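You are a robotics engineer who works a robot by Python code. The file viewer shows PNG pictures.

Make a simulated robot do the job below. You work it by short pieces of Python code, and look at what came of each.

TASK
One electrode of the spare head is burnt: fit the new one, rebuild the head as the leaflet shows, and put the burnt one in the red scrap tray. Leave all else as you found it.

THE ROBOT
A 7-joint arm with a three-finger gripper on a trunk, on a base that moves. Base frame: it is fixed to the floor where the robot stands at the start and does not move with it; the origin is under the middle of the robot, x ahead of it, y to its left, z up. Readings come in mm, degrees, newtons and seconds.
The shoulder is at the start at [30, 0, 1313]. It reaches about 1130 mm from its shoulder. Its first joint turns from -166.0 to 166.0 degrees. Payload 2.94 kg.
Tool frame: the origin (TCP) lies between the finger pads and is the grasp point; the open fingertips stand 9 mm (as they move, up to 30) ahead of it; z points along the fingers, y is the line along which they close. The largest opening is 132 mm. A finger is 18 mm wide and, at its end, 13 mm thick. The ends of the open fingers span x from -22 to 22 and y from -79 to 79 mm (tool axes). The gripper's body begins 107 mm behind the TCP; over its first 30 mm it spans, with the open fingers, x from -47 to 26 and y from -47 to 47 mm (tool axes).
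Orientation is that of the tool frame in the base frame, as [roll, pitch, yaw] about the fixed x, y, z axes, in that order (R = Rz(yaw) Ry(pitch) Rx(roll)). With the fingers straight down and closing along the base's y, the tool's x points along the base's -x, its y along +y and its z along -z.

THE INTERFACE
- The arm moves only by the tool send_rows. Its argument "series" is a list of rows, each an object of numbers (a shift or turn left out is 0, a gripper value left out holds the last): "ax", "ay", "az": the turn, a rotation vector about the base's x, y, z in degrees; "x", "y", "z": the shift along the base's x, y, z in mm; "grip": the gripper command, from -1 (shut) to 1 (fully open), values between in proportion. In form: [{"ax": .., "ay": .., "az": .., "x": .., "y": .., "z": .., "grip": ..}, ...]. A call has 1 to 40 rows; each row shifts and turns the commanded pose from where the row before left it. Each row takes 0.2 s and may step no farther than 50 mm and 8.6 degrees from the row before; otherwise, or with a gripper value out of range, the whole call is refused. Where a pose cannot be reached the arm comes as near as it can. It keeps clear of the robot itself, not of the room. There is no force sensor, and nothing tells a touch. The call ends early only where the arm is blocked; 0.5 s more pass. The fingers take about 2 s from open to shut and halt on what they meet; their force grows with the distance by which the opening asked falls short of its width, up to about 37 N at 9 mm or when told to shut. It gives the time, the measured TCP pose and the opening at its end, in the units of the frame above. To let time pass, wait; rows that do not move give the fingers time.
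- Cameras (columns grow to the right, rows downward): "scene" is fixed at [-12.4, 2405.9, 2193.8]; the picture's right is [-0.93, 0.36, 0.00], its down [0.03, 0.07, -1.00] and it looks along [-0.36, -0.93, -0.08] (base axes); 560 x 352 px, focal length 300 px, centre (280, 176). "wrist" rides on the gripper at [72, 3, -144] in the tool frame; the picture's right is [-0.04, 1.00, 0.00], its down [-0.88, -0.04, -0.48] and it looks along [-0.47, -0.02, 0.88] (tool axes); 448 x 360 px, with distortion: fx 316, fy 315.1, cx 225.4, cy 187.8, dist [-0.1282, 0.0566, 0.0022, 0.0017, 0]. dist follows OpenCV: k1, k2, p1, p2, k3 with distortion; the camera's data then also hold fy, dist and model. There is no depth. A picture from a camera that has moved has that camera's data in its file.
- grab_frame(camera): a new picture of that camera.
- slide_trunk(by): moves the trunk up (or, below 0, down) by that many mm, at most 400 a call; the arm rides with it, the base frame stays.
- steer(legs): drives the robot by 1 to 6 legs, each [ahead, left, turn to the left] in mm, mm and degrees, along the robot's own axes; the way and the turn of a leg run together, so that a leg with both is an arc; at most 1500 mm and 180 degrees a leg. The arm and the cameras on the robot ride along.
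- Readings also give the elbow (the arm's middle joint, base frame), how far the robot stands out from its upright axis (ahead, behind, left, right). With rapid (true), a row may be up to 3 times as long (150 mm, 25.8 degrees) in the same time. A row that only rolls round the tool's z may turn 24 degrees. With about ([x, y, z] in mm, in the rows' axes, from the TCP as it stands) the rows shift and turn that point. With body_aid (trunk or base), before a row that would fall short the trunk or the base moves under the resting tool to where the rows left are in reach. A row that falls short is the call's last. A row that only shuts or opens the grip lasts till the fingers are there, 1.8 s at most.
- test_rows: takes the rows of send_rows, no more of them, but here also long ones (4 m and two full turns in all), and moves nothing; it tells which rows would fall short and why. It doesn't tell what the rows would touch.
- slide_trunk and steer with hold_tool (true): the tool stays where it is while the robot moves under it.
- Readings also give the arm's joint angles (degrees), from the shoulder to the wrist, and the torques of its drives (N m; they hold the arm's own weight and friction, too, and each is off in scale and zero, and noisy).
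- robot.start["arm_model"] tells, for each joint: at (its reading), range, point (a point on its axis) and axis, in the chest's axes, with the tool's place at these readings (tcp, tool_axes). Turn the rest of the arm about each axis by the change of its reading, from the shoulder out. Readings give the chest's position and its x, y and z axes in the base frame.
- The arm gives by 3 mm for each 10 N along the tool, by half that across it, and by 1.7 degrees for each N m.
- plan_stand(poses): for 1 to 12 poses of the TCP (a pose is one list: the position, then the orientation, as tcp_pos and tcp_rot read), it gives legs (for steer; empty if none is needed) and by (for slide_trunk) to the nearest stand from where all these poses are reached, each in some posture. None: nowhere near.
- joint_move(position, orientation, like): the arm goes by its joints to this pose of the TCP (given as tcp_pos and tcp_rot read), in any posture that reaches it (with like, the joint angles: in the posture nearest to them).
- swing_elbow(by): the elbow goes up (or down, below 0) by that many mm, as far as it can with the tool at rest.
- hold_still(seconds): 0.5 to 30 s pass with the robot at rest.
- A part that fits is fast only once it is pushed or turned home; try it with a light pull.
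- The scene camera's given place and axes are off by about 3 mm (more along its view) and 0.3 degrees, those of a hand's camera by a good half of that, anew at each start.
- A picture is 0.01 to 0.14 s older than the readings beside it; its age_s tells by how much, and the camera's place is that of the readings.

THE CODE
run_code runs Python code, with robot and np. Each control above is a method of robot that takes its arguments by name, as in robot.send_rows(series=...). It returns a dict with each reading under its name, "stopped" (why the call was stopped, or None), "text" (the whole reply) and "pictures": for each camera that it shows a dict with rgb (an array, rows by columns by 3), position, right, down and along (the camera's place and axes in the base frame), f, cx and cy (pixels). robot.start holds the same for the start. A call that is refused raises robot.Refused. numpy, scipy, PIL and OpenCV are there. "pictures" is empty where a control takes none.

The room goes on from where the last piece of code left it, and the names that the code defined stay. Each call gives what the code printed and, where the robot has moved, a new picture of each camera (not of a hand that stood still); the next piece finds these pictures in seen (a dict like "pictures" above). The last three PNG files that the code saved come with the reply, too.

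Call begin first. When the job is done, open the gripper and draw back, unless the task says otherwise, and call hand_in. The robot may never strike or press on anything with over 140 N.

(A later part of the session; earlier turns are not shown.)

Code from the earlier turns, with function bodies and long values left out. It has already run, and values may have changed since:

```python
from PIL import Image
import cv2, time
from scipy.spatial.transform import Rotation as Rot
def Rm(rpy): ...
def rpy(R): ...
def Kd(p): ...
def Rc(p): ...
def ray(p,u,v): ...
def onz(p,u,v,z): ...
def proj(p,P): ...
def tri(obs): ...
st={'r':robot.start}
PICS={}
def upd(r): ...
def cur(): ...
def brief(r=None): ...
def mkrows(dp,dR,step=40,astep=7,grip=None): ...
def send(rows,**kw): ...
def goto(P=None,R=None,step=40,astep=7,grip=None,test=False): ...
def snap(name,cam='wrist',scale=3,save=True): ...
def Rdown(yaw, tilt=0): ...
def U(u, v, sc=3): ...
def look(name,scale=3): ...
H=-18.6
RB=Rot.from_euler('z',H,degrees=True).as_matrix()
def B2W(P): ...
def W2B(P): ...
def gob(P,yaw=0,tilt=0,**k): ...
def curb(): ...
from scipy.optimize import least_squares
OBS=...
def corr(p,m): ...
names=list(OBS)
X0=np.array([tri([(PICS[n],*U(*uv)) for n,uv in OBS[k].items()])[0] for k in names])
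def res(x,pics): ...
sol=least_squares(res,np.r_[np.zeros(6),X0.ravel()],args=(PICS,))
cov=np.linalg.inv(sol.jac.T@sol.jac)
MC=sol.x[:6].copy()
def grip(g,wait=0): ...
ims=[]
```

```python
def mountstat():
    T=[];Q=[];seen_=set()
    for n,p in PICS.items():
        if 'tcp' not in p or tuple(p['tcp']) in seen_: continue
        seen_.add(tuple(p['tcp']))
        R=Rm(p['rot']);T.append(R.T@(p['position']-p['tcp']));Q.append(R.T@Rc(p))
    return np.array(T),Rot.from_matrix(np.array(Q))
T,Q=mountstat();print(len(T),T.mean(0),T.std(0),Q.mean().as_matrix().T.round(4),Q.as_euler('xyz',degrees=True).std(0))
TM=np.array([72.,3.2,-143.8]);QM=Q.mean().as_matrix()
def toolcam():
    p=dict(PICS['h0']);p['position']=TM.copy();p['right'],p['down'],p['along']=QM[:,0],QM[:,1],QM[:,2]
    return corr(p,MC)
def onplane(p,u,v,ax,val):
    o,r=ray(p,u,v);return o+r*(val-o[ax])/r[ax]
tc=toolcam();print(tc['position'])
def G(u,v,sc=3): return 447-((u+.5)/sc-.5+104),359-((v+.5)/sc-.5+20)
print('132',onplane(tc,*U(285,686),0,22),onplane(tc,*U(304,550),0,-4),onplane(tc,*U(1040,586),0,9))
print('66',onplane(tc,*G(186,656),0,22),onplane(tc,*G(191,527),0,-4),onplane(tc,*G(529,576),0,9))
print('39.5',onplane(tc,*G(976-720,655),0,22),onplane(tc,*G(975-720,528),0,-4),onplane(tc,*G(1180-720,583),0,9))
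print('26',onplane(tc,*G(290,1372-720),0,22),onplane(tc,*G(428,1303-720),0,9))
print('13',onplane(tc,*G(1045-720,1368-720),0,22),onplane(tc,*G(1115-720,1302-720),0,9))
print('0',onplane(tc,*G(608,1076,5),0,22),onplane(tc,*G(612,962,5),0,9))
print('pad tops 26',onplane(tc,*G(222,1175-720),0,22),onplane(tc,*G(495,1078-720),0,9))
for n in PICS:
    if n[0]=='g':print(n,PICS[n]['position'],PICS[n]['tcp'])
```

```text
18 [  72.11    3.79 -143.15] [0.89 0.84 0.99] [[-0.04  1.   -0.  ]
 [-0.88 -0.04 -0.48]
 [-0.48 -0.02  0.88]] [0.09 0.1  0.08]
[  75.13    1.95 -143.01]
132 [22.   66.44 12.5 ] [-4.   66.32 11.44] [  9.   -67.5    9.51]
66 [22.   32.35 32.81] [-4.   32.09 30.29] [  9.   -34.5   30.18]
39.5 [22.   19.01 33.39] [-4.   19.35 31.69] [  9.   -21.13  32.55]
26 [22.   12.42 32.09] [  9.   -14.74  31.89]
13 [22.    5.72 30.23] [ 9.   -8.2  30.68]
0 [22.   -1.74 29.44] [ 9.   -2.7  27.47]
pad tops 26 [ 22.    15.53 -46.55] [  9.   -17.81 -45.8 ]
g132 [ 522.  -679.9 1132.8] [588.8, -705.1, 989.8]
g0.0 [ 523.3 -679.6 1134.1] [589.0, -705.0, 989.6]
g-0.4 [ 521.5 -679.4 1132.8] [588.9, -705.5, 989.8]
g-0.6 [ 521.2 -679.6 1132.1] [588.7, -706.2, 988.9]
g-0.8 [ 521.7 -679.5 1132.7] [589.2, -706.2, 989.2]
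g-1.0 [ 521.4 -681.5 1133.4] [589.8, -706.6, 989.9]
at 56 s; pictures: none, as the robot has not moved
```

```python
grip(1)
O=B2W([-13.4,-0.5,0])
def T3(**o):
    X,e=tri([(corr(PICS[n],MC),*U(*uv)) for n,uv in o.items()]);return W2B(X),e
for k,o in dict(
LbFL=dict(h1=(454,900),h2=(459,825),h3=(945,703),h4=(935,613),h5=(516,655)),
LbFR=dict(h1=(632,893),h2=(617,822),h5=(702,648)),
RbFL=dict(h1=(733,887),h2=(718,812),h3=(903,463),h5=(817,643)),
RbFR=dict(h1=(912,881),h2=(877,807),h5=(996,637)),
LbBL=dict(h2=(446,393),h3=(503,718),h4=(486,625)),
LbBR=dict(h1=(621,480),h2=(604,390),h3=(508,575)),
RbBL=dict(h1=(713,478),h2=(702,385),h3=(513,475)),
pFL=dict(h2=(424,934),h3=(1061,776),h4=(1087,722),h5=(429,862)),
pFR=dict(h2=(914,911),h3=(966,366),h5=(1114,826)),
pBL=dict(h3=(473,806),h4=(442,750),h1=(440,494)),
barB=dict(h1=(669,505),h2=(654,446),h3=(570,494),h5=(724,421)),
barF=dict(h1=(683,797),h2=(666,763),h3=(859,487),h5=(751,533)),
tipL=dict(h1=(658,595),h2=(645,610),h3=(722,440),h5=(722,366),h4=(697,368)),
tipR=dict(h1=(695,593),h2=(677,608),h3=(722,416),h5=(755,366)),
gFLtop=dict(h4=(878,560),h5=(573,585)),
gFLbot=dict(h4=(878,578),h5=(574,606)),
gRF=dict(h1=(792,828),h5=(866,595),h3=(858,431)),
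lug=dict(h3=(517,620),h4=(509,535),h2=(515,395)),
greenFL=dict(h3=(1030,843),h4=(1084,864),h5=(390,984),h2=(408,897)),
greenBL=dict(h3=(467,873),h4=(420,897),h2=(393,374)),
pocketO1=dict(h2=(459,584),h3=(700,703),h4=(686,617)),
pocketO2=dict(h2=(461,635),h3=(752,702),h4=(740,616)),
ntip=dict(h0=(1120,993),h2=(1327,822),h3=(863,110),h4=(825,361)),
nheel=dict(h0=(1042,891),h1=(1243,776),h2=(1203,652),h3=(741,207)),
railL1=dict(h1=(329,968),h2=(353,821),h3=(988,909),h4=(1044,905),h5=(336,874)),
railL2=dict(h1=(352,727),h2=(346,601),h3=(746,924),h4=(750,922),h5=(399,696)),
railL3=dict(h1=(368,565),h2=(342,424),h3=(547,931),h4=(509,932),h5=(433,598)),
railL4=dict(h1=(390,392),h2=(339,209),h3=(297,936),h4=(206,934),h5=(464,511)),
).items():
    print(k,*T3(**o))
```

```text
LbFL [-51.84  49.67 878.48] [0.29 0.92 0.86 0.78 1.06]
LbFR [-51.87  11.71 878.83] [0.94 1.07 0.43]
RbFL [-51.35 -12.09 880.2 ] [1.52 0.97 2.89 1.56]
RbFR [-51.63 -49.76 878.26] [0.23 0.28 0.46]
LbBL [ 51.54  50.22 879.9 ] [0.57 0.45 0.26]
LbBR [ 51.83  12.23 878.82] [0.69 0.24 0.49]
RbBL [ 50.1  -11.93 884.63] [1.19 1.09 0.94]
pFL [-86.25  64.46 856.74] [1.43 0.28 0.35 1.5 ]
pFR [-85.67 -64.11 857.53] [0.31 0.39 0.15]
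pBL [ 62.11  65.13 856.52] [0.35 0.46 0.8 ]
barB [ 35.18  -0.18 894.3 ] [0.52 0.91 0.89 0.74]
barF [-34.97   0.17 895.58] [0.85 0.44 0.37 0.19]
tipL [  0.01   3.3  922.2 ] [0.25 0.31 0.42 1.54 1.76]
tipR [ -0.23  -3.61 921.08] [0.74 1.   0.72 0.77]
gFLtop [-39.66  37.48 886.64] [0.18 0.18]
gFLbot [-40.07  37.55 881.75] [0.19 0.19]
gRF [-40.14 -24.11 882.84] [0.72 0.36 0.56]
lug [ 47.4   31.44 893.09] [0.86 0.39 1.02]
greenFL [-87.41  76.72 823.79] [0.72 0.55 1.39 2.02]
greenBL [ 69.18  78.   823.95] [1.27 0.64 0.97]
pocketO1 [  5.86  48.16 879.34] [0.27 0.51 0.43]
pocketO2 [ -6.37  48.2  879.08] [0.16 0.34 0.31]
ntip [ -66.27 -172.6   870.14] [0.1  0.19 0.41 0.35]
nheel [ -23.75 -162.86  832.4 ] [1.06 0.97 0.7  0.64]
railL1 [-65.99  92.36 831.  ] [3.3  3.   3.94 3.68 1.96]
railL2 [ -1.82  92.1  830.6 ] [3.57 3.36 4.01 3.6  1.82]
railL3 [ 49.87  92.18 830.25] [3.38 3.99 3.83 3.97 1.74]
railL4 [116.08  92.3  829.4 ] [3.5  4.16 3.64 3.54 1.53]
at 59 s; pictures: scene, wrist
```

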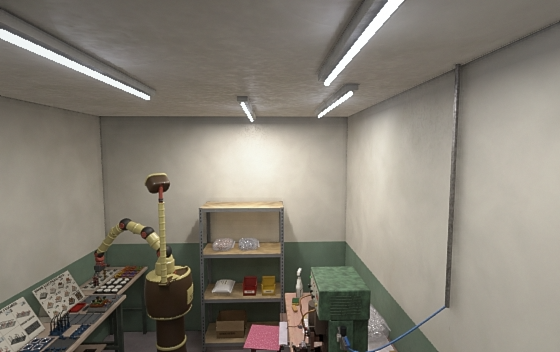

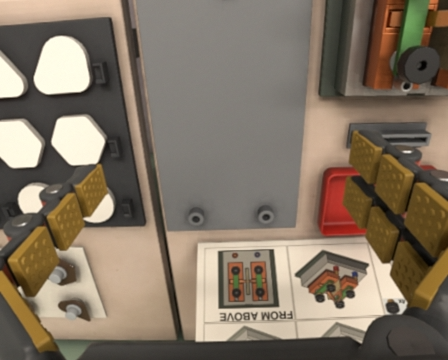

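```python
def jm(P,yaw=0,tilt=0,like=None):
    Pw=B2W(P);R=Rdown(H+yaw,tilt)
    r=upd(robot.joint_move(position=list(map(float,Pw)),orientation=list(map(float,rpy(R))),like=like or st['r']['joint angles']))
    st['P']=Pw;st['R']=R;return r
def sendt(rows,**kw):
    # send rows and keep track of the commanded pose
    for i in range(0,len(rows),40):
        ch=rows[i:i+40]
        r=upd(robot.send_rows(series=ch,**kw))
        ab=np.array(kw.get('about',[0,0,0]),float)
        abt=st['R'].T@ab
        for d in ch:
            dR=Rot.from_rotvec([d.get('ax',0),d.get('ay',0),d.get('az',0)],degrees=True).as_matrix()
            piv=st['P']+st['R']@abt+np.array([d.get('x',0),d.get('y',0),d.get('z',0)])
            st['R']=dR@st['R'];st['P']=piv-st['R']@abt
        if r['stopped'] or 'out of reach' in r['text'] or 'blocked' in r['text']:
            print('!!!',r['text']);raise RuntimeError('move ended early')
    return r
def goto(P=None,R=None,step=40,astep=7,grip=None,test=False):
    p0,R0=st['P'],st['R']
    P=p0 if P is None else np.array(P,float); R=R0 if R is None else R
    rows=mkrows(P-p0,R@R0.T,step,astep,grip)
    if test:
        print(robot.test_rows(series=rows[:40])['text']);return
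    return sendt(rows)
def snap(name,cam='wrist',scale=3,save=False):
    r=robot.grab_frame(camera=cam); p=r['pictures'][cam]; PICS[name]=p
    p['tcp']=st['r']['tcp_pos'];p['rot']=st['r']['tcp_rot'];p['w']=st['r']['grip_width']
    p['cP']=st['P'].copy();p['cR']=st['R'].copy();p['q']=st['r']['joint angles'];p['tau']=st['r']['joint torques']
    return p
def camtcp(p):
    R=Rc(p)@QM.T
    return p['position']-R@TM,R
def rep(p):
    P,R=camtcp(p)
    print('cmd',W2B(p['cP']),'read-cmd',(np.array(p['tcp'])-p['cP'])@RB,'cam-cmd',(P-p['cP'])@RB,'rot',Rot.from_matrix(R@p['cR'].T).as_rotvec(degrees=True)@RB,'w',p['w'])
jm([0,0,1000],0,0,like=[0,40,10,95,0,35,0]);brief()
views=[([0,0,960],0,0),([-20,30,950],0,0),([-20,30,950],-40,0),([0,30,950],-80,0),([10,20,950],-120,0),([10,10,950],-160,0),([10,0,960],-160,-15),([0,0,960],-90,-20),([0,0,955],-30,-20),([0,0,955],30,-20),([0,-20,955],50,0),([0,-20,950],90,0),([10,-10,950],130,0),([10,0,950],160,0),([0,0,955],110,-20),([-20,-20,955],45,10),([-30,0,950],0,12),([-30,20,950],-45,10)]
for i,(P,y,t) in enumerate(views):
    gob(P,y,t);robot.hold_still(seconds=0.5);p=snap('c%d'%i);rep(p)
brief()
ims=[PICS['c%d'%i]['rgb'][::-1,::-1] for i in range(18)]
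Image.fromarray(np.vstack([np.hstack(ims[i:i+3]) for i in (0,3,6)])).save('ca.png')
Image.fromarray(np.vstack([np.hstack(ims[i:i+3]) for i in (9,12,15)])).save('cb.png')
```

```text
t 60.6 pos [572.4, -519.9, 1000.4] rot [179.9, 0.0, 161.5] grip 131.8 stopped None
   q [-0.8, 33.5, 23.9, 92.3, 0.0, 30.0, -0.3] tau [2.38, -33.03, -20.38, -6.98, 0.46, -0.17, -0.01]
cmd [  0.   0. 960.] read-cmd [ 3.57 -0.07 -0.7 ] cam-cmd [ 3.1  -0.06 -0.85] rot [-0.1   0.04  0.03] w 131.8
cmd [-20.  30. 950.] read-cmd [ 0.74  1.71 -1.2 ] cam-cmd [-0.22  2.24 -0.68] rot [-0.11 -0.02  0.16] w 131.8
cmd [-20.  30. 950.] read-cmd [-0.33  0.51  1.2 ] cam-cmd [-2.1   1.06 -0.71] rot [-0.08  0.21  0.07] w 131.8
cmd [ -0.  30. 950.] read-cmd [0.63 0.92 1.6 ] cam-cmd [-0.1   0.37  0.59] rot [ 0.07  0.17 -0.08] w 131.8
cmd [ 10.  20. 950.] read-cmd [-0.07 -0.41  0.  ] cam-cmd [0.53 0.96 0.12] rot [-0.06  0.08  0.1 ] w 131.8
cmd [ 10.  10. 950.] read-cmd [-0.36  1.37 -0.6 ] cam-cmd [ 0.34  0.91 -0.39] rot [-0.15  0.21 -0.07] w 131.8
cmd [ 10.   0. 960.] read-cmd [-0.07 -0.77  0.9 ] cam-cmd [ 0.59  1.81 -1.39] rot [ 0.11 -0.06  0.02] w 131.8
cmd [ -0.  -0. 960.] read-cmd [-0.57 -0.62  1.  ] cam-cmd [-0.94  0.04  0.3 ] rot [-0.16  0.16 -0.11] w 131.8
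cmd [  0.   0. 955.] read-cmd [ 0.75  0.15 -0.9 ] cam-cmd [-0.63  0.18 -0.33] rot [ 0.07  0.2  -0.2 ] w 131.8
cmd [  0.   0. 955.] read-cmd [ 0.75 -0.17 -1.8 ] cam-cmd [ 0.81  0.67 -1.06] rot [-0.15  0.3  -0.04] w 131.8
cmd [ -0. -20. 955.] read-cmd [ 0.24  0.03 -0.7 ] cam-cmd [ 0.56  0.58 -0.85] rot [-0.38 -0.12  0.21] w 131.8
cmd [ -0. -20. 950.] read-cmd [-1.69  0.76  0.5 ] cam-cmd [-0.48 -0.32  0.18] rot [-0.25  0.25 -0.01] w 131.8
cmd [ 10. -10. 950.] read-cmd [ 0.15 -1.46 -0.5 ] cam-cmd [-0.25 -0.15 -1.91] rot [-0.15  0.05  0.03] w 131.8
cmd [ 10.   0. 950.] read-cmd [-2.38 -1.13  0.3 ] cam-cmd [ 0.48  0.14 -2.02] rot [-0.09 -0.15 -0.01] w 131.8
cmd [  0.   0. 955.] read-cmd [ 0.41 -1.66  1.  ] cam-cmd [ 1.03  0.56 -0.02] rot [-0.21 -0.11  0.13] w 131.8
cmd [-20. -20. 955.] read-cmd [-1.51 -1.8   0.2 ] cam-cmd [ 0.18 -0.84 -1.54] rot [-0.16 -0.04  0.25] w 131.8
cmd [-30.   0. 950.] read-cmd [-0.65  0.66  0.9 ] cam-cmd [-0.27  1.   -1.69] rot [-0.11  0.17 -0.1 ] w 131.8
cmd [-30.  20. 950.] read-cmd [-0.71  0.9  -0.3 ] cam-cmd [-0.47  0.39 -1.08] rot [ 0.03  0.11 -0.13] w 131.8
t 101.1 pos [550.0, -491.1, 949.7] rot [-179.9, 9.9, 116.0] grip 131.8 stopped None
   q [-6.5, 13.7, 59.2, 77.4, -18.9, 24.4, 67.7] tau [2.19, -28.64, -21.94, -7.23, 0.29, -0.62, 0.0]
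at 102 s; pictures: scene, wrist, ca.png, cb.png
```

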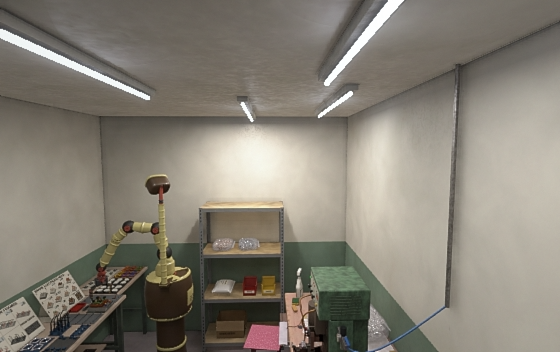

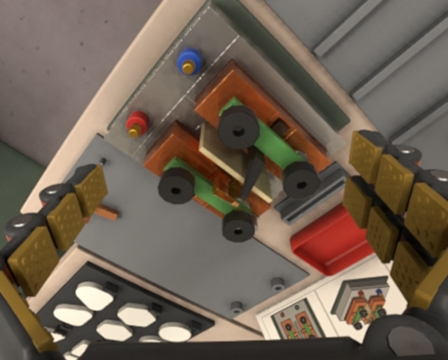

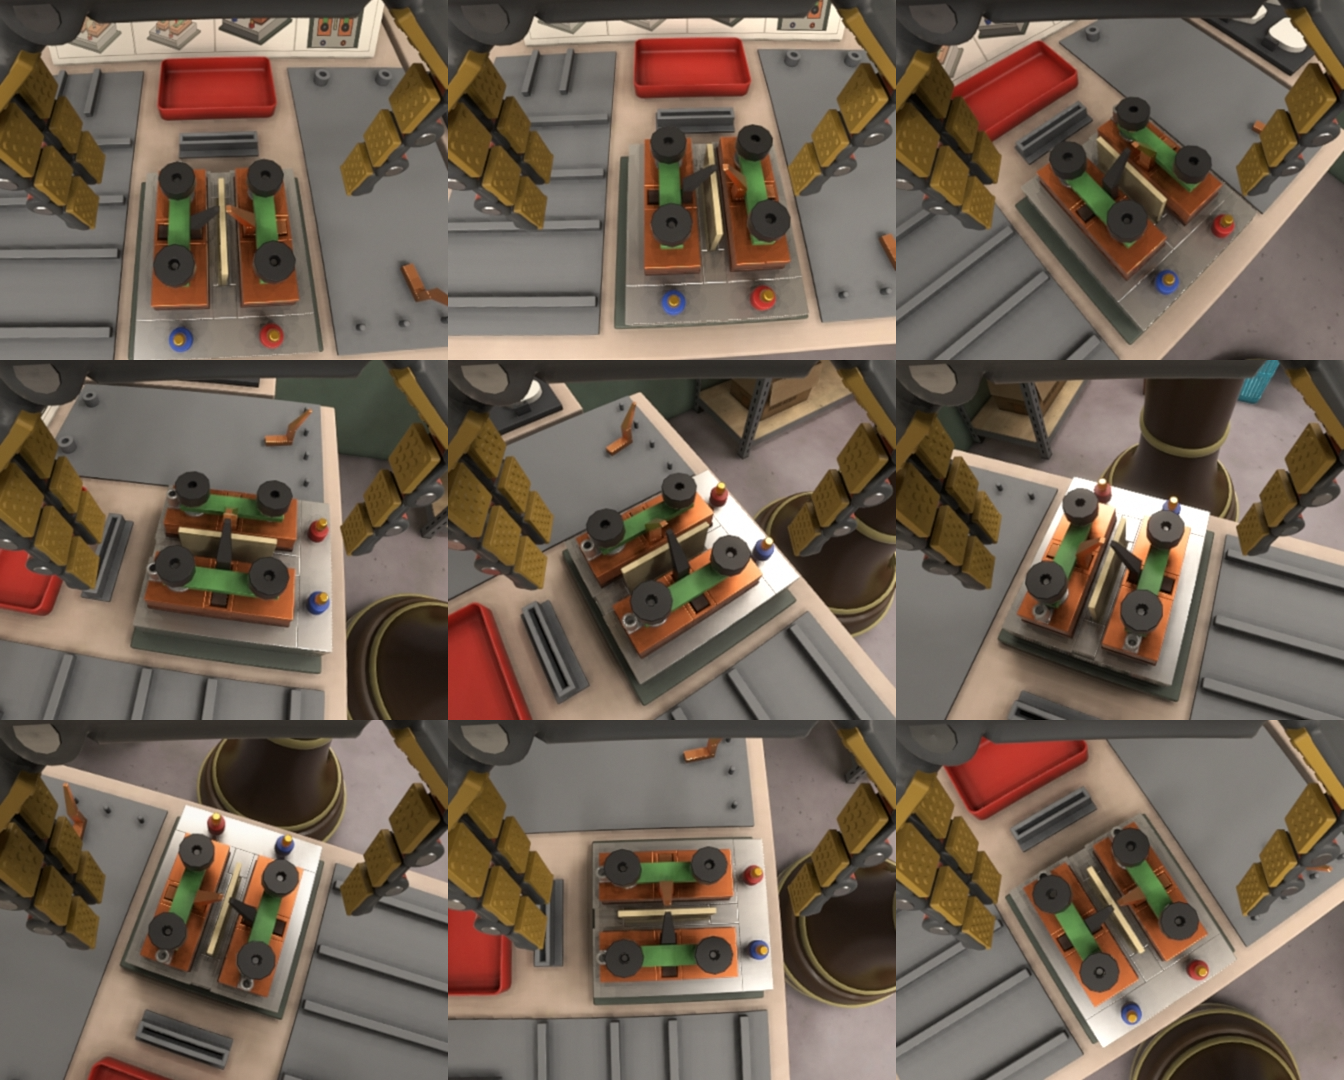

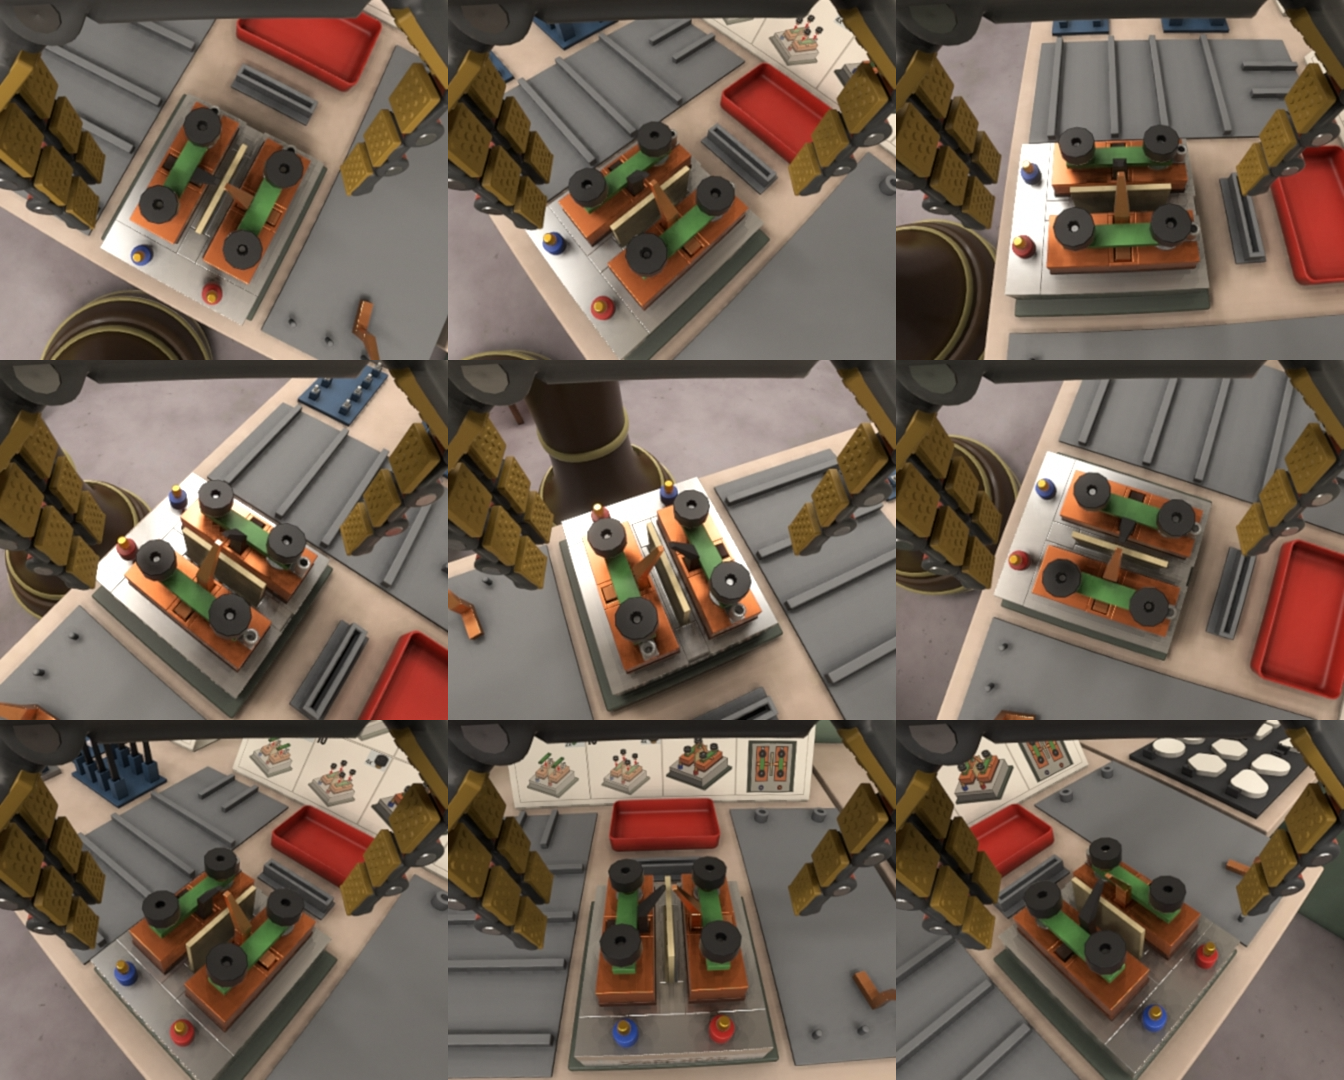

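```python
SOL={ # boxes: a0,a1,b0,b1,z0,z1 ; cylinders: a,b,r,z0,z1
'green':['box',-87,69,-77.5,77.5,818,824],
'plate':['box',-86,62,-65,65,824,856.7],
'blkL':['box',-51.8,51.8,12,50,860.7,878.8],'blkR':['box',-51.8,51.8,-50,-12,860.7,878.8],
'barL':['box',-40,40,24,38,881.8,887],'barR':['box',-40,40,-38,-24,881.8,887],
'wall':['box',-35,35,-2,2,856.7,895],
'nFL':['cyl',-30,31,12.8,895.6,907.6],'nBL':['cyl',30,31,12.8,895.6,907.6],'nFR':['cyl',-30,-31,12.8,895.6,907.6],'nBR':['cyl',30,-31,12.8,895.6,907.6],
'blue':['cyl',-72.8,31,7.8,856.7,868],'red':['cyl',-72.8,-31,7.8,856.7,868],
'matL':['box',-90,229.5,90.3,260,818,819.5],'matR':['box',-90,229.5,-260,-90.3,818,819.5],
'r1':['box',-72,-66,95,255,819.5,829],'r2':['box',-7,-1,95,255,819.5,829],'r3':['box',45,51,95,255,819.5,829],'r4':['box',111,117,95,255,819.5,829],
}
OCC={'eL':['box',-5.5,5.5,2,23,879,923],'eR':['box',-5.5,5.5,-23,-2,879,923],'lugL':['cyl',47,31,5,879,894],'lugR':['cyl',47,-31,5,879,894],
'bt':['cyl',-72.8,31,4,868,880],'rt':['cyl',-72.8,-31,4,868,880],'stand':['box',95,125,-42,42,818,838],'new':['box',-70,-18,-180,-155,819,872]}
def tob(p,m=None):
    q=corr(p,MC if m is None else m);R=RB.T@Rc(q)
    q['position']=W2B(q['position']);q['right'],q['down'],q['along']=R[:,0],R[:,1],R[:,2];return q
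def hit(s,P,C,inf=1.2):
    D=C-P
    if s[0]=='box':
        lo=np.array([s[1]-inf,s[3]-inf,s[5]]);hi=np.array([s[2]+inf,s[4]+inf,s[6]-0.05])
        with np.errstate(all='ignore'):
            t1=(lo-P)/D;t2=(hi-P)/D
        tn=np.minimum(t1,t2).max(1);tf=np.maximum(t1,t2).min(1)
        return (tf>np.maximum(tn,1e-4))&(tn<1)
    else:
        t1=np.clip((s[4]-P[:,2])/D[:,2],0,1);t2=np.clip((s[5]-0.05-P[:,2])/D[:,2],0,1)
        d=np.array(s[1:3])-P[:,:2];t=np.clip((d*D[:,:2]).sum(1)/(D[:,:2]**2).sum(1),t1,t2)
        return (t2>t1)&(np.linalg.norm(D[:,:2]*t[:,None]-d,axis=1)<s[3]+inf)
def samples(s,C,ds=3.):
    # returns coefficient arrays A (n,3,k) and tangents
    A=[];Tn=[]
    if s[0]=='box':
        v=s[1:];ff=[C[0]<v[0],C[0]>v[1],C[1]<v[2],C[1]>v[3],False,True]
        for ax in range(3):
            o1,o2=[i for i in range(3) if i!=ax]
            for i in (0,1):
                for j in (0,1):
                    if ff[2*o1+i]==ff[2*o2+j]:continue
                    L=v[2*ax+1]-v[2*ax]
                    if L<7:continue
                    n=int(max(1,(L-5)/ds))
                    for t in (2.5+(np.arange(n)+.5)*(L-5)/n)/L:
                        a=np.zeros((3,6));a[ax,2*ax]=1-t;a[ax,2*ax+1]=t;a[o1,2*o1+i]=1;a[o2,2*o2+j]=1
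                        A.append(a);Tn.append(np.eye(3)[ax])
    else:
        d=C[:2]-np.array(s[1:3]);ph0=np.arctan2(d[1],d[0]);al=np.arccos(min(1,s[3]/np.linalg.norm(d)))
        n=int(2*np.pi*s[3]/ds*1.6)
        for ph in np.arange(n)*2*np.pi/n:
            dd=abs((ph-ph0+np.pi)%(2*np.pi)-np.pi)
            a=np.zeros((3,5));a[0,0]=1;a[1,1]=1;a[0,2]=np.cos(ph);a[1,2]=np.sin(ph);a[2,4 if dd>al else 3]=1
            A.append(a);Tn.append([-np.sin(ph),np.cos(ph),0])
    return np.array(A),np.array(Tn,float)
def handmask(w,held=None):
    tc=toolcam();M=np.zeros((360,448),np.uint8);h=w/2
    zt=np.interp(w,[0,40,66,100,132],[31,34,34,27,13]);z1=zt-80
    bx=[(-24,24,h-2.5,h+19,z1,zt),(-11,11,-h-19,-h+1,z1,zt),(-24,24,h+1,max(h+22,50),-105,z1+8),(-11,11,-max(h+22,50),-h-1,-105,z1+8)]+(held or [])
    for b in bx:
        g=np.array([[x,y,z] for x in np.linspace(b[0],b[1],4) for y in np.linspace(b[2],b[3],4) for z in np.linspace(b[4],b[5],6)])
        X=(g-tc['position'])@Rc(tc);g=g[(X[:,2]>5)&(np.hypot(X[:,0],X[:,1])<1.6*X[:,2])]
        if len(g)>2: cv2.fillConvexPoly(M,cv2.convexHull(proj(tc,g).round().astype(np.int32)),1)
    M[332:]=1;M[310:,355:]=1;M[:3]=1;M[:,:3]=1;M[:,-3:]=1
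    return cv2.dilate(M,np.ones((5,5),np.uint8))
from scipy.ndimage import map_coordinates,gaussian_filter
def measure(q,sol,occ,rng=3.,mask=None,ds=3.,thr=7,only=None):
    img=gaussian_filter(q['rgb'].astype(float),(0.5,0.5,0));C=q['position'];out=[]
    if mask is None: mask=handmask(q.get('w',132))
    ts=np.arange(-rng-1,rng+1.01,.25)
    for k,s in sol.items():
        if only and k not in only: continue
        A,Tn=samples(s,C,ds*(2.5 if k[:3]=='mat' or k in('r1','r2','r3','r4') else 1))
        if len(A)==0:continue
        P=A@np.array(s[1:],float);X=(P-C)@Rc(q)
        ok=(X[:,2]>20)&(np.hypot(X[:,0],X[:,1])<1.1*X[:,2])
        for k2,s2 in list(sol.items())+list(occ.items()):
            if k2!=k: ok&=~hit(s2,P,C)
        if not ok.any():continue
        A,Tn,P=A[ok],Tn[ok],P[ok];uv=proj(q,P);t=proj(q,P+Tn*.5)-uv;t/=np.linalg.norm(t,axis=1)[:,None];nn=np.c_[-t[:,1],t[:,0]]
        ok=(uv[:,0]>5)&(uv[:,0]<442)&(uv[:,1]>5)&(uv[:,1]<354)
        ok[ok]&=mask[uv[ok,1].round().astype(int),uv[ok,0].round().astype(int)]==0
        if not ok.any():continue
        A,uv,t,nn=A[ok],uv[ok],t[ok],nn[ok]
        pr=0
        for e in (-1,0,1):
            g=uv[:,None]+nn[:,None]*ts[None,:,None]+e*t[:,None]
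            pr=pr+np.stack([map_coordinates(img[...,c],[g[...,1],g[...,0]],order=1,mode='nearest') for c in range(3)],-1)/3
        gr=np.linalg.norm(pr[:,6:]-pr[:,:-6],axis=2)/1.5;tt=ts[3:-3]
        for i in range(len(uv)):
            gi=gr[i];pk=np.where((gi[1:-1]>=gi[:-2])&(gi[1:-1]>gi[2:])&(gi[1:-1]>thr))[0]+1
            if len(pk)==0:continue
            j=pk[np.argmax(gi[pk]*np.exp(-.5*(tt[pk]/(rng*.7))**2))]
            dj=.5*(gi[j-1]-gi[j+1])/(gi[j-1]-2*gi[j]+gi[j+1])
            out.append((k,A[i],uv[i]+nn[i]*(tt[j]+.25*dj),nn[i],min(1,gi[j]/20)))
    return out
def pj(q,P,pos=None,R=None):
    X=(P-(q['position'] if pos is None else pos))@(Rc(q) if R is None else R)
    x=X[:,0]/X[:,2];y=X[:,1]/X[:,2];k1,k2,p1,p2,_=q['dist'];r2=x*x+y*y;f=1+k1*r2+k2*r2*r2
    return np.c_[q['f']*(x*f+2*p1*x*y+p2*(r2+2*x*x))+q['cx'],q['fy']*(y*f+p1*(r2+2*y*y)+2*p2*x*y)+q['cy']]
def track(p,sol=None,occ=None,mask=None,q0=None,rngs=(4,2.5,1.8),verbose=False):
    sol=SOL if sol is None else sol;occ=OCC if occ is None else occ
    q0=q0 or tob(p);q=dict(q0);x=np.zeros(6)
    if mask is None: mask=handmask(p.get('w',132))
    for rng in rngs:
        ms=measure(q,sol,occ,rng,mask)
        P=np.array([m[1]@np.array(sol[m[0]][1:],float) for m in ms]);uv=np.array([m[2] for m in ms]);nn=np.array([m[3] for m in ms]);w=np.array([m[4] for m in ms])
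        def f(x):
            R=Rc(q0)@Rot.from_rotvec(x[3:],degrees=True).as_matrix()
            return np.r_[((pj(q0,P,q0['position']+Rc(q0)@x[:3],R)-uv)*nn).sum(1)*w/.35,x[:3]/1.5,x[3:]/.3]
        s_=least_squares(f,x,loss='cauchy');x=s_.x;q=corr(q0,x)
    q['n']=len(ms);q['rms']=float(np.median(abs(s_.fun[:-6]))*.35);q['ms']=ms;q['dx']=x
    if verbose:print('track n',q['n'],'med',round(q['rms'],2),'dx',x)
    return q
def draw(q,name,sol=None,crop=None,sc=3,pts=None,ms=True,lines=None):
    sol=SOL if sol is None else sol
    im=np.array(Image.fromarray(q['rgb'][::-1,::-1]).resize((448*sc,360*sc),Image.BICUBIC))
    def px(uv): return np.c_[(447-uv[:,0]+.5)*sc-.5,(359-uv[:,1]+.5)*sc-.5]
    if ms and 'ms' in q:
        P=np.array([m[1]@np.array(sol[m[0]][1:],float) for m in q['ms']])
        for a in px(np.array([m[2] for m in q['ms']])):cv2.circle(im,tuple((a*16).round().astype(int).tolist()),24,(255,255,0),-1,cv2.LINE_AA,4)
        for a in px(pj(q,P)):cv2.circle(im,tuple((a*16).round().astype(int).tolist()),20,(0,255,255),-1,cv2.LINE_AA,4)
    if pts is not None:
        for a in px(pj(q,np.array(pts,float))):cv2.circle(im,tuple((a*16).round().astype(int).tolist()),28,(255,0,255),-1,cv2.LINE_AA,4)
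    for L in lines or []:
        cv2.polylines(im,[(px(pj(q,np.array(L,float)))*16).round().astype(np.int32)],False,(0,255,255),1,cv2.LINE_AA,4)
    if crop: im=im[crop[1]*sc:crop[3]*sc,crop[0]*sc:crop[2]*sc]
    if name: Image.fromarray(im).save(name+'.png')
    return im
t0=time.time();q=track(PICS['c2'],verbose=True);print(time.time()-t0);draw(q,'o1')
q=track(PICS['c11'],verbose=True);draw(q,'o2')
q=track(PICS['h4'],verbose=True);draw(q,'o3')
```

```text
track n 568 med 0.38 dx [ 3.13 -0.26 -0.17 -0.27 -0.59 -0.41]
0.5954997539520264
track n 720 med 0.32 dx [ 2.37  0.33  1.87  0.02 -0.01 -0.11]
track n 509 med 0.47 dx [-1.66  2.01  0.47  0.5   0.27  0.15]
at 102 s; pictures: o1.png, o2.png, o3.png
```

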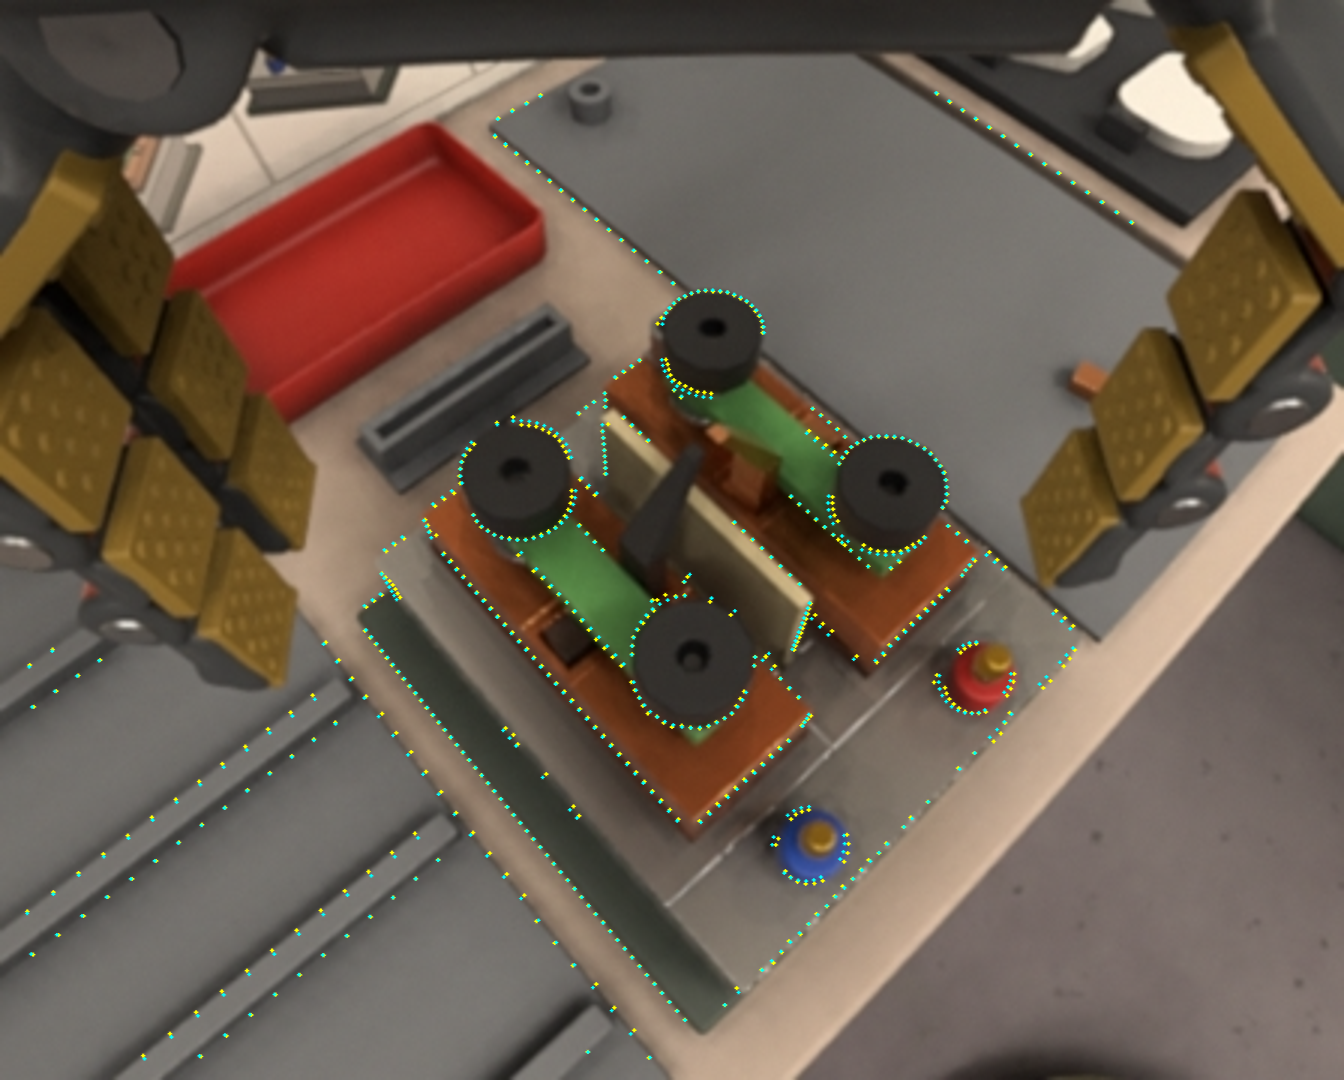

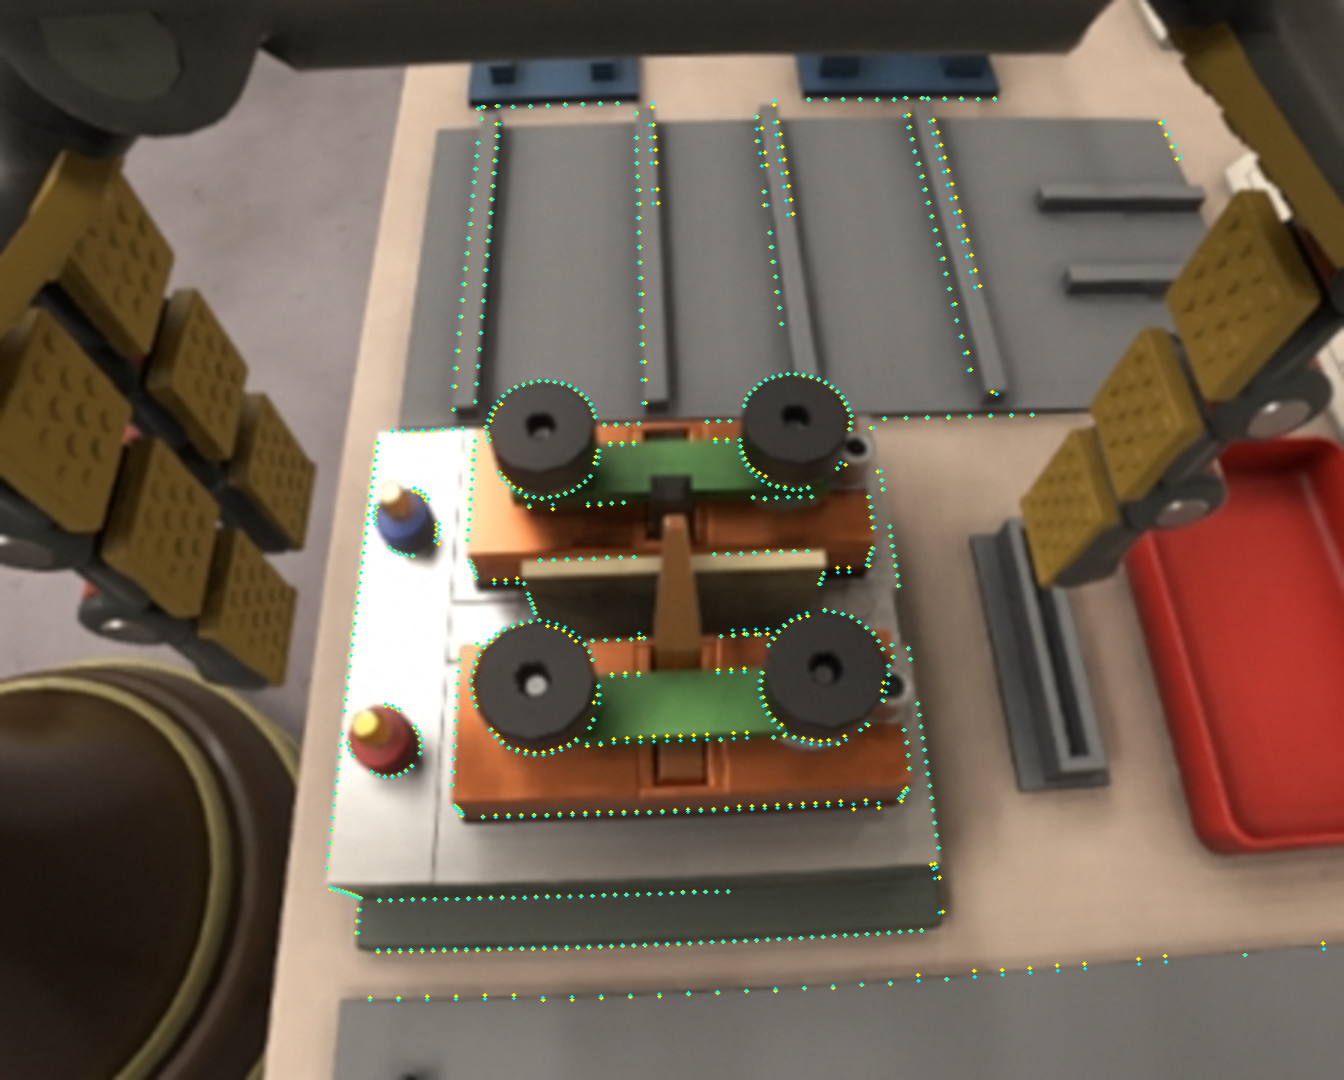

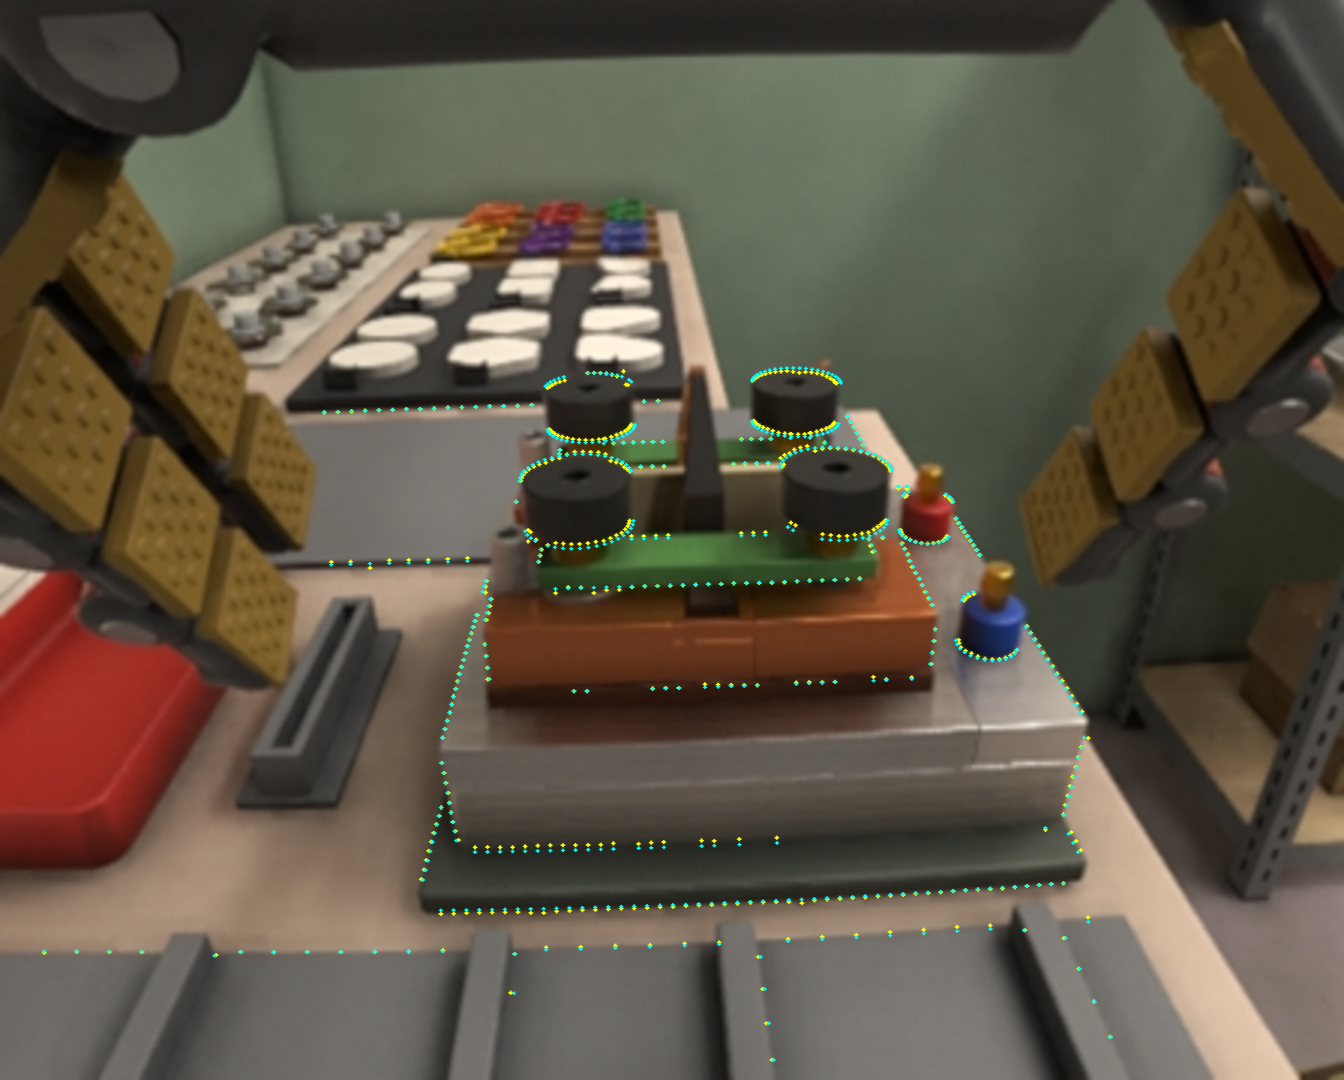

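```python
q=track(PICS['c11']);print(onz(q,*U(438,130),819.5),onz(q,*U(1160,120),819.5),onz(q,*U(490,114),829),onz(q,*U(1037,187),829),onz(q,*U(1202,185),829),onz(q,*U(1065,268),829))
q=track(PICS['h3']);print(onz(q,*U(876,95),819.5),onz(q,*U(163,113),819.5))
SOL['matL'][4]=240;SOL['matR'][3]=-245
for k in('r1','r2','r3','r4'):SOL[k][4]=238
from scipy.sparse import lil_matrix
def BA(names,iters=3,rngs=(3,2,1.6)):
    global MC,O,H,RB
    keys=list(SOL);off={};th0=[]
    for k in keys: off[k]=len(th0);th0+=SOL[k][1:]
    th0=np.array(th0,float);nt=len(th0)
    qs={n:track(PICS[n]) for n in names}
    th=th0.copy();g=np.r_[MC,0,0,0,0]
    base={n:tob(PICS[n],np.zeros(6)) for n in names}
    for rng in rngs:
        D=[]
        for n in names:
            ms=measure(qs[n],SOL,OCC,rng)
            A=np.zeros((len(ms),3,nt))
            for i,m in enumerate(ms):A[i,:,off[m[0]]:off[m[0]]+m[1].shape[1]]=m[1]
            D.append((A,np.array([m[2] for m in ms]),np.array([m[3] for m in ms]),np.array([m[4] for m in ms])))
        for it in range(4):
            N=nt+10+6*len(names);Hs=np.zeros((N,N));gs=np.zeros(N);allr=[];pr=[]
            def add(J,r,idx,w=None):
                if w is not None:J=J*w[:,None];r=r*w
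                Hs[np.ix_(idx,idx)]+=J.T@J;gs[idx]+=J.T@r
            for vi,n in enumerate(names):
                A,uv,nn,w=D[vi];q=qs[n];P=A@th
                fr=lambda q,P:((pj(q,P)-uv)*nn).sum(1)
                r=fr(q,P);allr.append(r)
                JP=np.stack([(fr(q,P+e*.01)-r)/.01 for e in np.eye(3)],1)
                Jx=np.stack([(fr(corr(q,e*.01),P)-r)/.01 for e in np.eye(6)],1)
                iv=list(range(nt+10+6*vi,nt+16+6*vi))
                add(np.c_[np.einsum('ij,ijk->ik',JP,A),Jx],r,list(range(nt))+iv,w/.7/np.sqrt(1+(r/.4)**2))
                def fp(q,g):
                    b=corr(base[n],g[:6]);Rg=Rot.from_euler('z',g[9],degrees=True).as_matrix()
                    return np.r_[(Rg@q['position']+g[6:9]-b['position'])/.7,Rot.from_matrix(Rg@Rc(q)@Rc(b).T).as_rotvec(degrees=True)/.12]
                r=fp(q,g);pr.append(r*np.repeat([.7,.12],3))
                J=np.c_[np.stack([(fp(q,g+e*.01)-r)/.01 for e in np.eye(10)],1),np.stack([(fp(corr(q,e*.01),g)-r)/.01 for e in np.eye(6)],1)]
                add(J,r,list(range(nt,nt+10))+iv)
            add(np.eye(nt)/1.5,(th-th0)/1.5,list(range(nt)))
            sg=np.repeat([2,.2],3);add(np.diag(1/sg),g[:6]/sg,list(range(nt,nt+6)))
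            def tie(terms,val,s):
                J=np.zeros((1,nt))
                for k,i,c in terms:J[0,off[k]+i]+=c
                add(J/s,(J@th-val)/s,list(range(nt)))
            tie([('plate',2,1),('plate',3,1)],0,.05);tie([(k,0,1) for k in('nFL','nBL','nFR','nBR')],0,.1);tie([('blkL',5,1),('blkR',5,1)],2*878.8,.05)
            tie([('blkL',5,1),('blkR',5,-1)],0,.1);tie([('green',5,1),('plate',4,-1)],0,.1)
            tie([('nFL',1,1),('nFR',1,1),('nBL',1,-1),('nBR',1,-1)],0,.3)
            for k in('nBL','nFR','nBR'):
                tie([(k,2,1),('nFL',2,-1)],0,.05);tie([(k,4,1),(k,3,-1),('nFL',4,-1),('nFL',3,1)],0,.05)
            for k in('r1','r2','r3','r4'):tie([(k,4,1),('matL',5,-1)],0,.1);tie([(k,5,1),('r1',5,-1)],0,.1)
            for k in('matL','matR'):tie([(k,4,1),('green',4,-1)],0,.1)
            for k in('blue','red'):tie([(k,3,1),('plate',5,-1)],0,.2)
            dx=-np.linalg.solve(Hs,gs);th+=dx[:nt];g+=dx[nt:nt+10]
            for vi,n in enumerate(names):qs[n]=corr(qs[n],dx[nt+10+6*vi:nt+16+6*vi])
        for k in keys:SOL[k][1:]=[round(float(v),2) for v in th[off[k]:off[k]+len(SOL[k])-1]]
        print('med',np.median(abs(np.concatenate(allr))),'g',g,'pose res',np.array(pr).std(0))
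    print('sig',np.sqrt(np.diag(np.linalg.inv(Hs)))[nt:nt+10])
    return g,qs
cn=['c%d'%i for i in range(18)]+['h1','h2','h3','h4','h5','h0']
g,qs=BA(cn)
for k in SOL:print(k,SOL[k])
```

```text
[-92.4  246.27 819.5 ] [228.18 246.56 819.5 ] [-68.09 243.31 829.  ] [154.09 193.   829.  ] [225.63 194.55 829.  ] [154.42 149.17 829.  ]
[ -91.97 -249.05  819.5 ] [ 233.95 -256.31  819.5 ]
med 0.20409603996653472 g [ 0.98 -1.39 -1.54 -0.08 -0.05  0.01  1.08  0.8   1.55 -0.39] pose res [0.6  0.47 0.76 0.07 0.08 0.09]
med 0.16057237187668094 g [ 0.93 -1.43 -1.39 -0.09 -0.04 -0.02  1.04  0.8   1.7  -0.34] pose res [0.57 0.52 0.78 0.06 0.08 0.06]
med 0.147911845707685 g [ 0.94 -1.41 -1.35 -0.09 -0.04 -0.02  1.04  0.8   1.72 -0.34] pose res [0.6  0.52 0.78 0.06 0.08 0.06]
sig [0.2  0.3  0.68 0.03 0.05 0.08 0.17 0.18 0.58 0.08]
green ['box', -87.97, 69.65, -77.9, 77.8, 818.38, 823.38]
plate ['box', -85.85, 61.75, -64.69, 64.7, 823.44, 857.39]
blkL ['box', -51.81, 51.76, 12.18, 49.76, 863.09, 878.79]
blkR ['box', -51.83, 51.73, -49.9, -12.23, 862.99, 878.8]
barL ['box', -40.18, 39.65, 23.66, 38.41, 882.19, 887.72]
barR ['box', -40.13, 39.61, -38.45, -23.55, 882.08, 887.56]
wall ['box', -34.98, 34.93, -2.02, 1.93, 856.7, 895.07]
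nFL ['cyl', -29.99, 31.04, 12.62, 897.13, 907.42]
nBL ['cyl', 29.99, 30.97, 12.64, 897.07, 907.36]
nFR ['cyl', -30.0, -31.1, 12.61, 897.11, 907.4]
nBR ['cyl', 30.0, -31.1, 12.63, 897.1, 907.39]
blue ['cyl', -73.08, 30.95, 7.76, 857.31, 867.31]
red ['cyl', -73.09, -31.06, 7.73, 857.34, 867.14]
matL ['box', -91.98, 228.41, 89.43, 240.03, 818.32, 820.16]
matR ['box', -91.89, 228.13, -246.93, -89.4, 818.36, 820.28]
r1 ['box', -70.74, -65.62, 94.29, 238.32, 820.19, 829.49]
r2 ['box', -5.76, 1.5, 94.47, 237.74, 820.2, 829.47]
r3 ['box', 46.68, 53.41, 94.25, 237.26, 820.19, 829.52]
r4 ['box', 112.42, 119.51, 94.26, 237.87, 820.19, 829.48]
at 102 s; pictures: none, as the robot has not moved
```

```python
MC=g[:6].copy();O=B2W(g[6:9]);H=H+g[9];RB=Rot.from_euler('z',H,degrees=True).as_matrix()
T,Q=mountstat();print(len(T),T.mean(0),T.std(0));QM=Q.mean().as_matrix()
TM=np.array([72.1,3.3,-143.6])
SOL['matL'][4]=246.3
for k in('r1','r2','r3','r4'):SOL[k][4]=243
tc=toolcam();print('toolcam',tc['position'])
def tcpof(q):
    tc=toolcam();R=Rc(q)@Rc(tc).T
    return q['position']-R@tc['position'],R
def yawof(R):
    # R in bench frame: rotation vector of R against the straight-down pose, split in yaw and lean
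    y=np.degrees(np.arctan2(-R[1,0],-R[0,0]));return y,np.degrees(R[:2,2])
E=[]
for i in range(18):
    p=PICS['c%d'%i];q=track(p);P,R=tcpof(q)
    e=np.r_[P-W2B(p['cP']),Rot.from_matrix(R@(RB.T@p['cR']).T).as_rotvec(degrees=True),P-W2B(p['tcp'])];E.append(e);print(i,e,q['n'],round(q['rms'],2))
print(np.mean(E,0),np.std(E,0))
print('132',onplane(tc,*U(285,686),0,22),onplane(tc,*U(304,550),0,-4),onplane(tc,*U(1040,586),0,9))
print('66',onplane(tc,*G(186,656),0,22),onplane(tc,*G(191,527),0,-4),onplane(tc,*G(529,576),0,9))
print('39.5',onplane(tc,*G(976-720,655),0,22),onplane(tc,*G(975-720,528),0,-4),onplane(tc,*G(1180-720,583),0,9))
print('26',onplane(tc,*G(290,1372-720),0,22),onplane(tc,*G(428,1303-720),0,9))
print('13',onplane(tc,*G(1045-720,1368-720),0,22),onplane(tc,*G(1115-720,1302-720),0,9))
print('0',onplane(tc,*G(608,1076,5),0,22),onplane(tc,*G(612,962,5),0,9))
for n in ['g132','g0.0','g-0.4','g-0.6','g-0.8','g-1.0']:
    q=track(PICS[n]);print(n,tcpof(q)[0],q['n'])
```

```text
36 [  72.12    3.24 -143.1 ] [1.03 0.97 1.02]
toolcam [  73.94    4.32 -144.12]
0 [ 2.91  0.26 -0.57 -0.06 -0.03  0.02 -0.66  0.31  0.13] 770 0.14
1 [ 0.53  1.61 -0.67 -0.11 -0.01  0.03 -0.2  -0.1   0.53] 816 0.14
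2 [-0.8   0.95 -0.18 -0.18  0.05  0.11 -0.46  0.44 -1.38] 600 0.13
3 [ 0.05  1.08  0.06  0.05  0.27 -0.02 -0.58  0.16 -1.54] 610 0.12
4 [-0.19  0.9  -0.12 -0.15  0.17  0.12 -0.12  1.31 -0.12] 620 0.19
5 [ 0.05  1.3  -0.26 -0.17  0.21 -0.09  0.42 -0.07  0.34] 712 0.14
6 [-0.8   1.34 -0.16  0.08  0.05  0.04 -0.73  2.12 -1.06] 840 0.14
7 [-0.86 -0.62  0.2  -0.05  0.19 -0.1  -0.29  0.   -0.8 ] 818 0.14
8 [ 0.2  -0.79 -0.98 -0.08  0.28 -0.15 -0.55 -0.94 -0.08] 792 0.13
9 [ 0.8   0.2  -1.46 -0.12  0.34  0.    0.04  0.36  0.34] 773 0.13
10 [ 0.43 -0.11 -0.52 -0.29 -0.17  0.1   0.19 -0.15  0.18] 710 0.16
11 [-0.46  0.76 -0.42 -0.13  0.24  0.01  1.23  0.01 -0.92] 772 0.12
12 [-0.02  0.61 -0.83 -0.12  0.06  0.01 -0.18  2.07 -0.33] 725 0.22
13 [-0.05  0.77 -0.58 -0.06 -0.01 -0.13  2.33  1.91 -0.88] 752 0.17
14 [ 0.12  0.64 -0.44 -0.25 -0.    0.08 -0.3   2.3  -1.44] 839 0.14
15 [-0.73 -0.08 -0.39 -0.07 -0.03  0.21  0.77  1.73 -0.59] 646 0.11
16 [ 0.04  0.19 -0.44 -0.1   0.13 -0.11  0.7  -0.47 -1.34] 794 0.13
17 [-0.81  0.78 -0.58 -0.04  0.13 -0.13 -0.1  -0.11 -0.28] 646 0.12
[ 0.02  0.54 -0.46 -0.1   0.1  -0.    0.08  0.61 -0.51] [0.85 0.64 0.38 0.09 0.13 0.1  0.75 0.98 0.66]
132 [22.   66.55  7.78] [-4.   66.75  8.06] [  9.   -65.65   7.91]
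66 [22.   33.46 28.6 ] [-4.   33.17 27.25] [  9.   -32.69  27.98]
39.5 [22.   20.4  29.51] [-4.   20.61 28.84] [  9.   -19.37  30.09]
26 [22.   13.93 28.38] [  9.   -13.02  29.29]
13 [22.    7.34 26.7 ] [ 9.   -6.53 27.96]
0 [22.   -0.01 26.1 ] [ 9.   -1.07 24.65]
g132 [  75.17 -170.04  986.49] 264
g0.0 [  75.   -169.38  986.53] 237
g-0.4 [  75.   -169.78  986.85] 225
g-0.6 [  74.7  -169.55  986.09] 231
g-0.8 [  75.36 -169.55  986.34] 235
g-1.0 [  75.68 -170.08  986.48] 236
at 102 s; pictures: none, as the robot has not moved
```

```python
def shot(name,wait=0.5):
    if wait: upd(robot.hold_still(seconds=wait))
    return snap(name)
def mont(names,fn,crop=(104,60,344,300),sc=3,cols=2):
    ims=[PICS[n]['rgb'][::-1,::-1][crop[1]:crop[3],crop[0]:crop[2]] for n in names]
    while len(ims)%cols: ims.append(ims[0]*0)
    im=Image.fromarray(np.vstack([np.hstack(ims[i:i+cols]) for i in range(0,len(ims),cols)]))
    im.resize((im.width*sc,im.height*sc),Image.BICUBIC).save(fn+'.png')
gob([-30,-100,975],0,0)
gob([-45,-170,960],0,0)
gob([-60,-170,895],0,0);shot('e0')
gob([-50,-175,895],0,-20);shot('e1')
gob([-50,-185,895],60,0);shot('e2')
gob([-45,-205,885],90,10);shot('e3');brief()
gob([-45,-225,865],90,30,test=True)
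mont(['e0','e1','e2','e3'],'e')
```

```text
t 113.5 pos [462.3, -700.0, 885.5] rot [-180.0, 10.1, -109.0] grip 131.8 stopped None
   q [24.3, 32.2, 48.0, 69.8, 16.2, 35.1, -128.6] tau [2.26, -33.35, -21.13, -6.93, 0.47, 0.08, 0.05]
every row is in reach
at 114 s; pictures: scene, wrist, e.png
```

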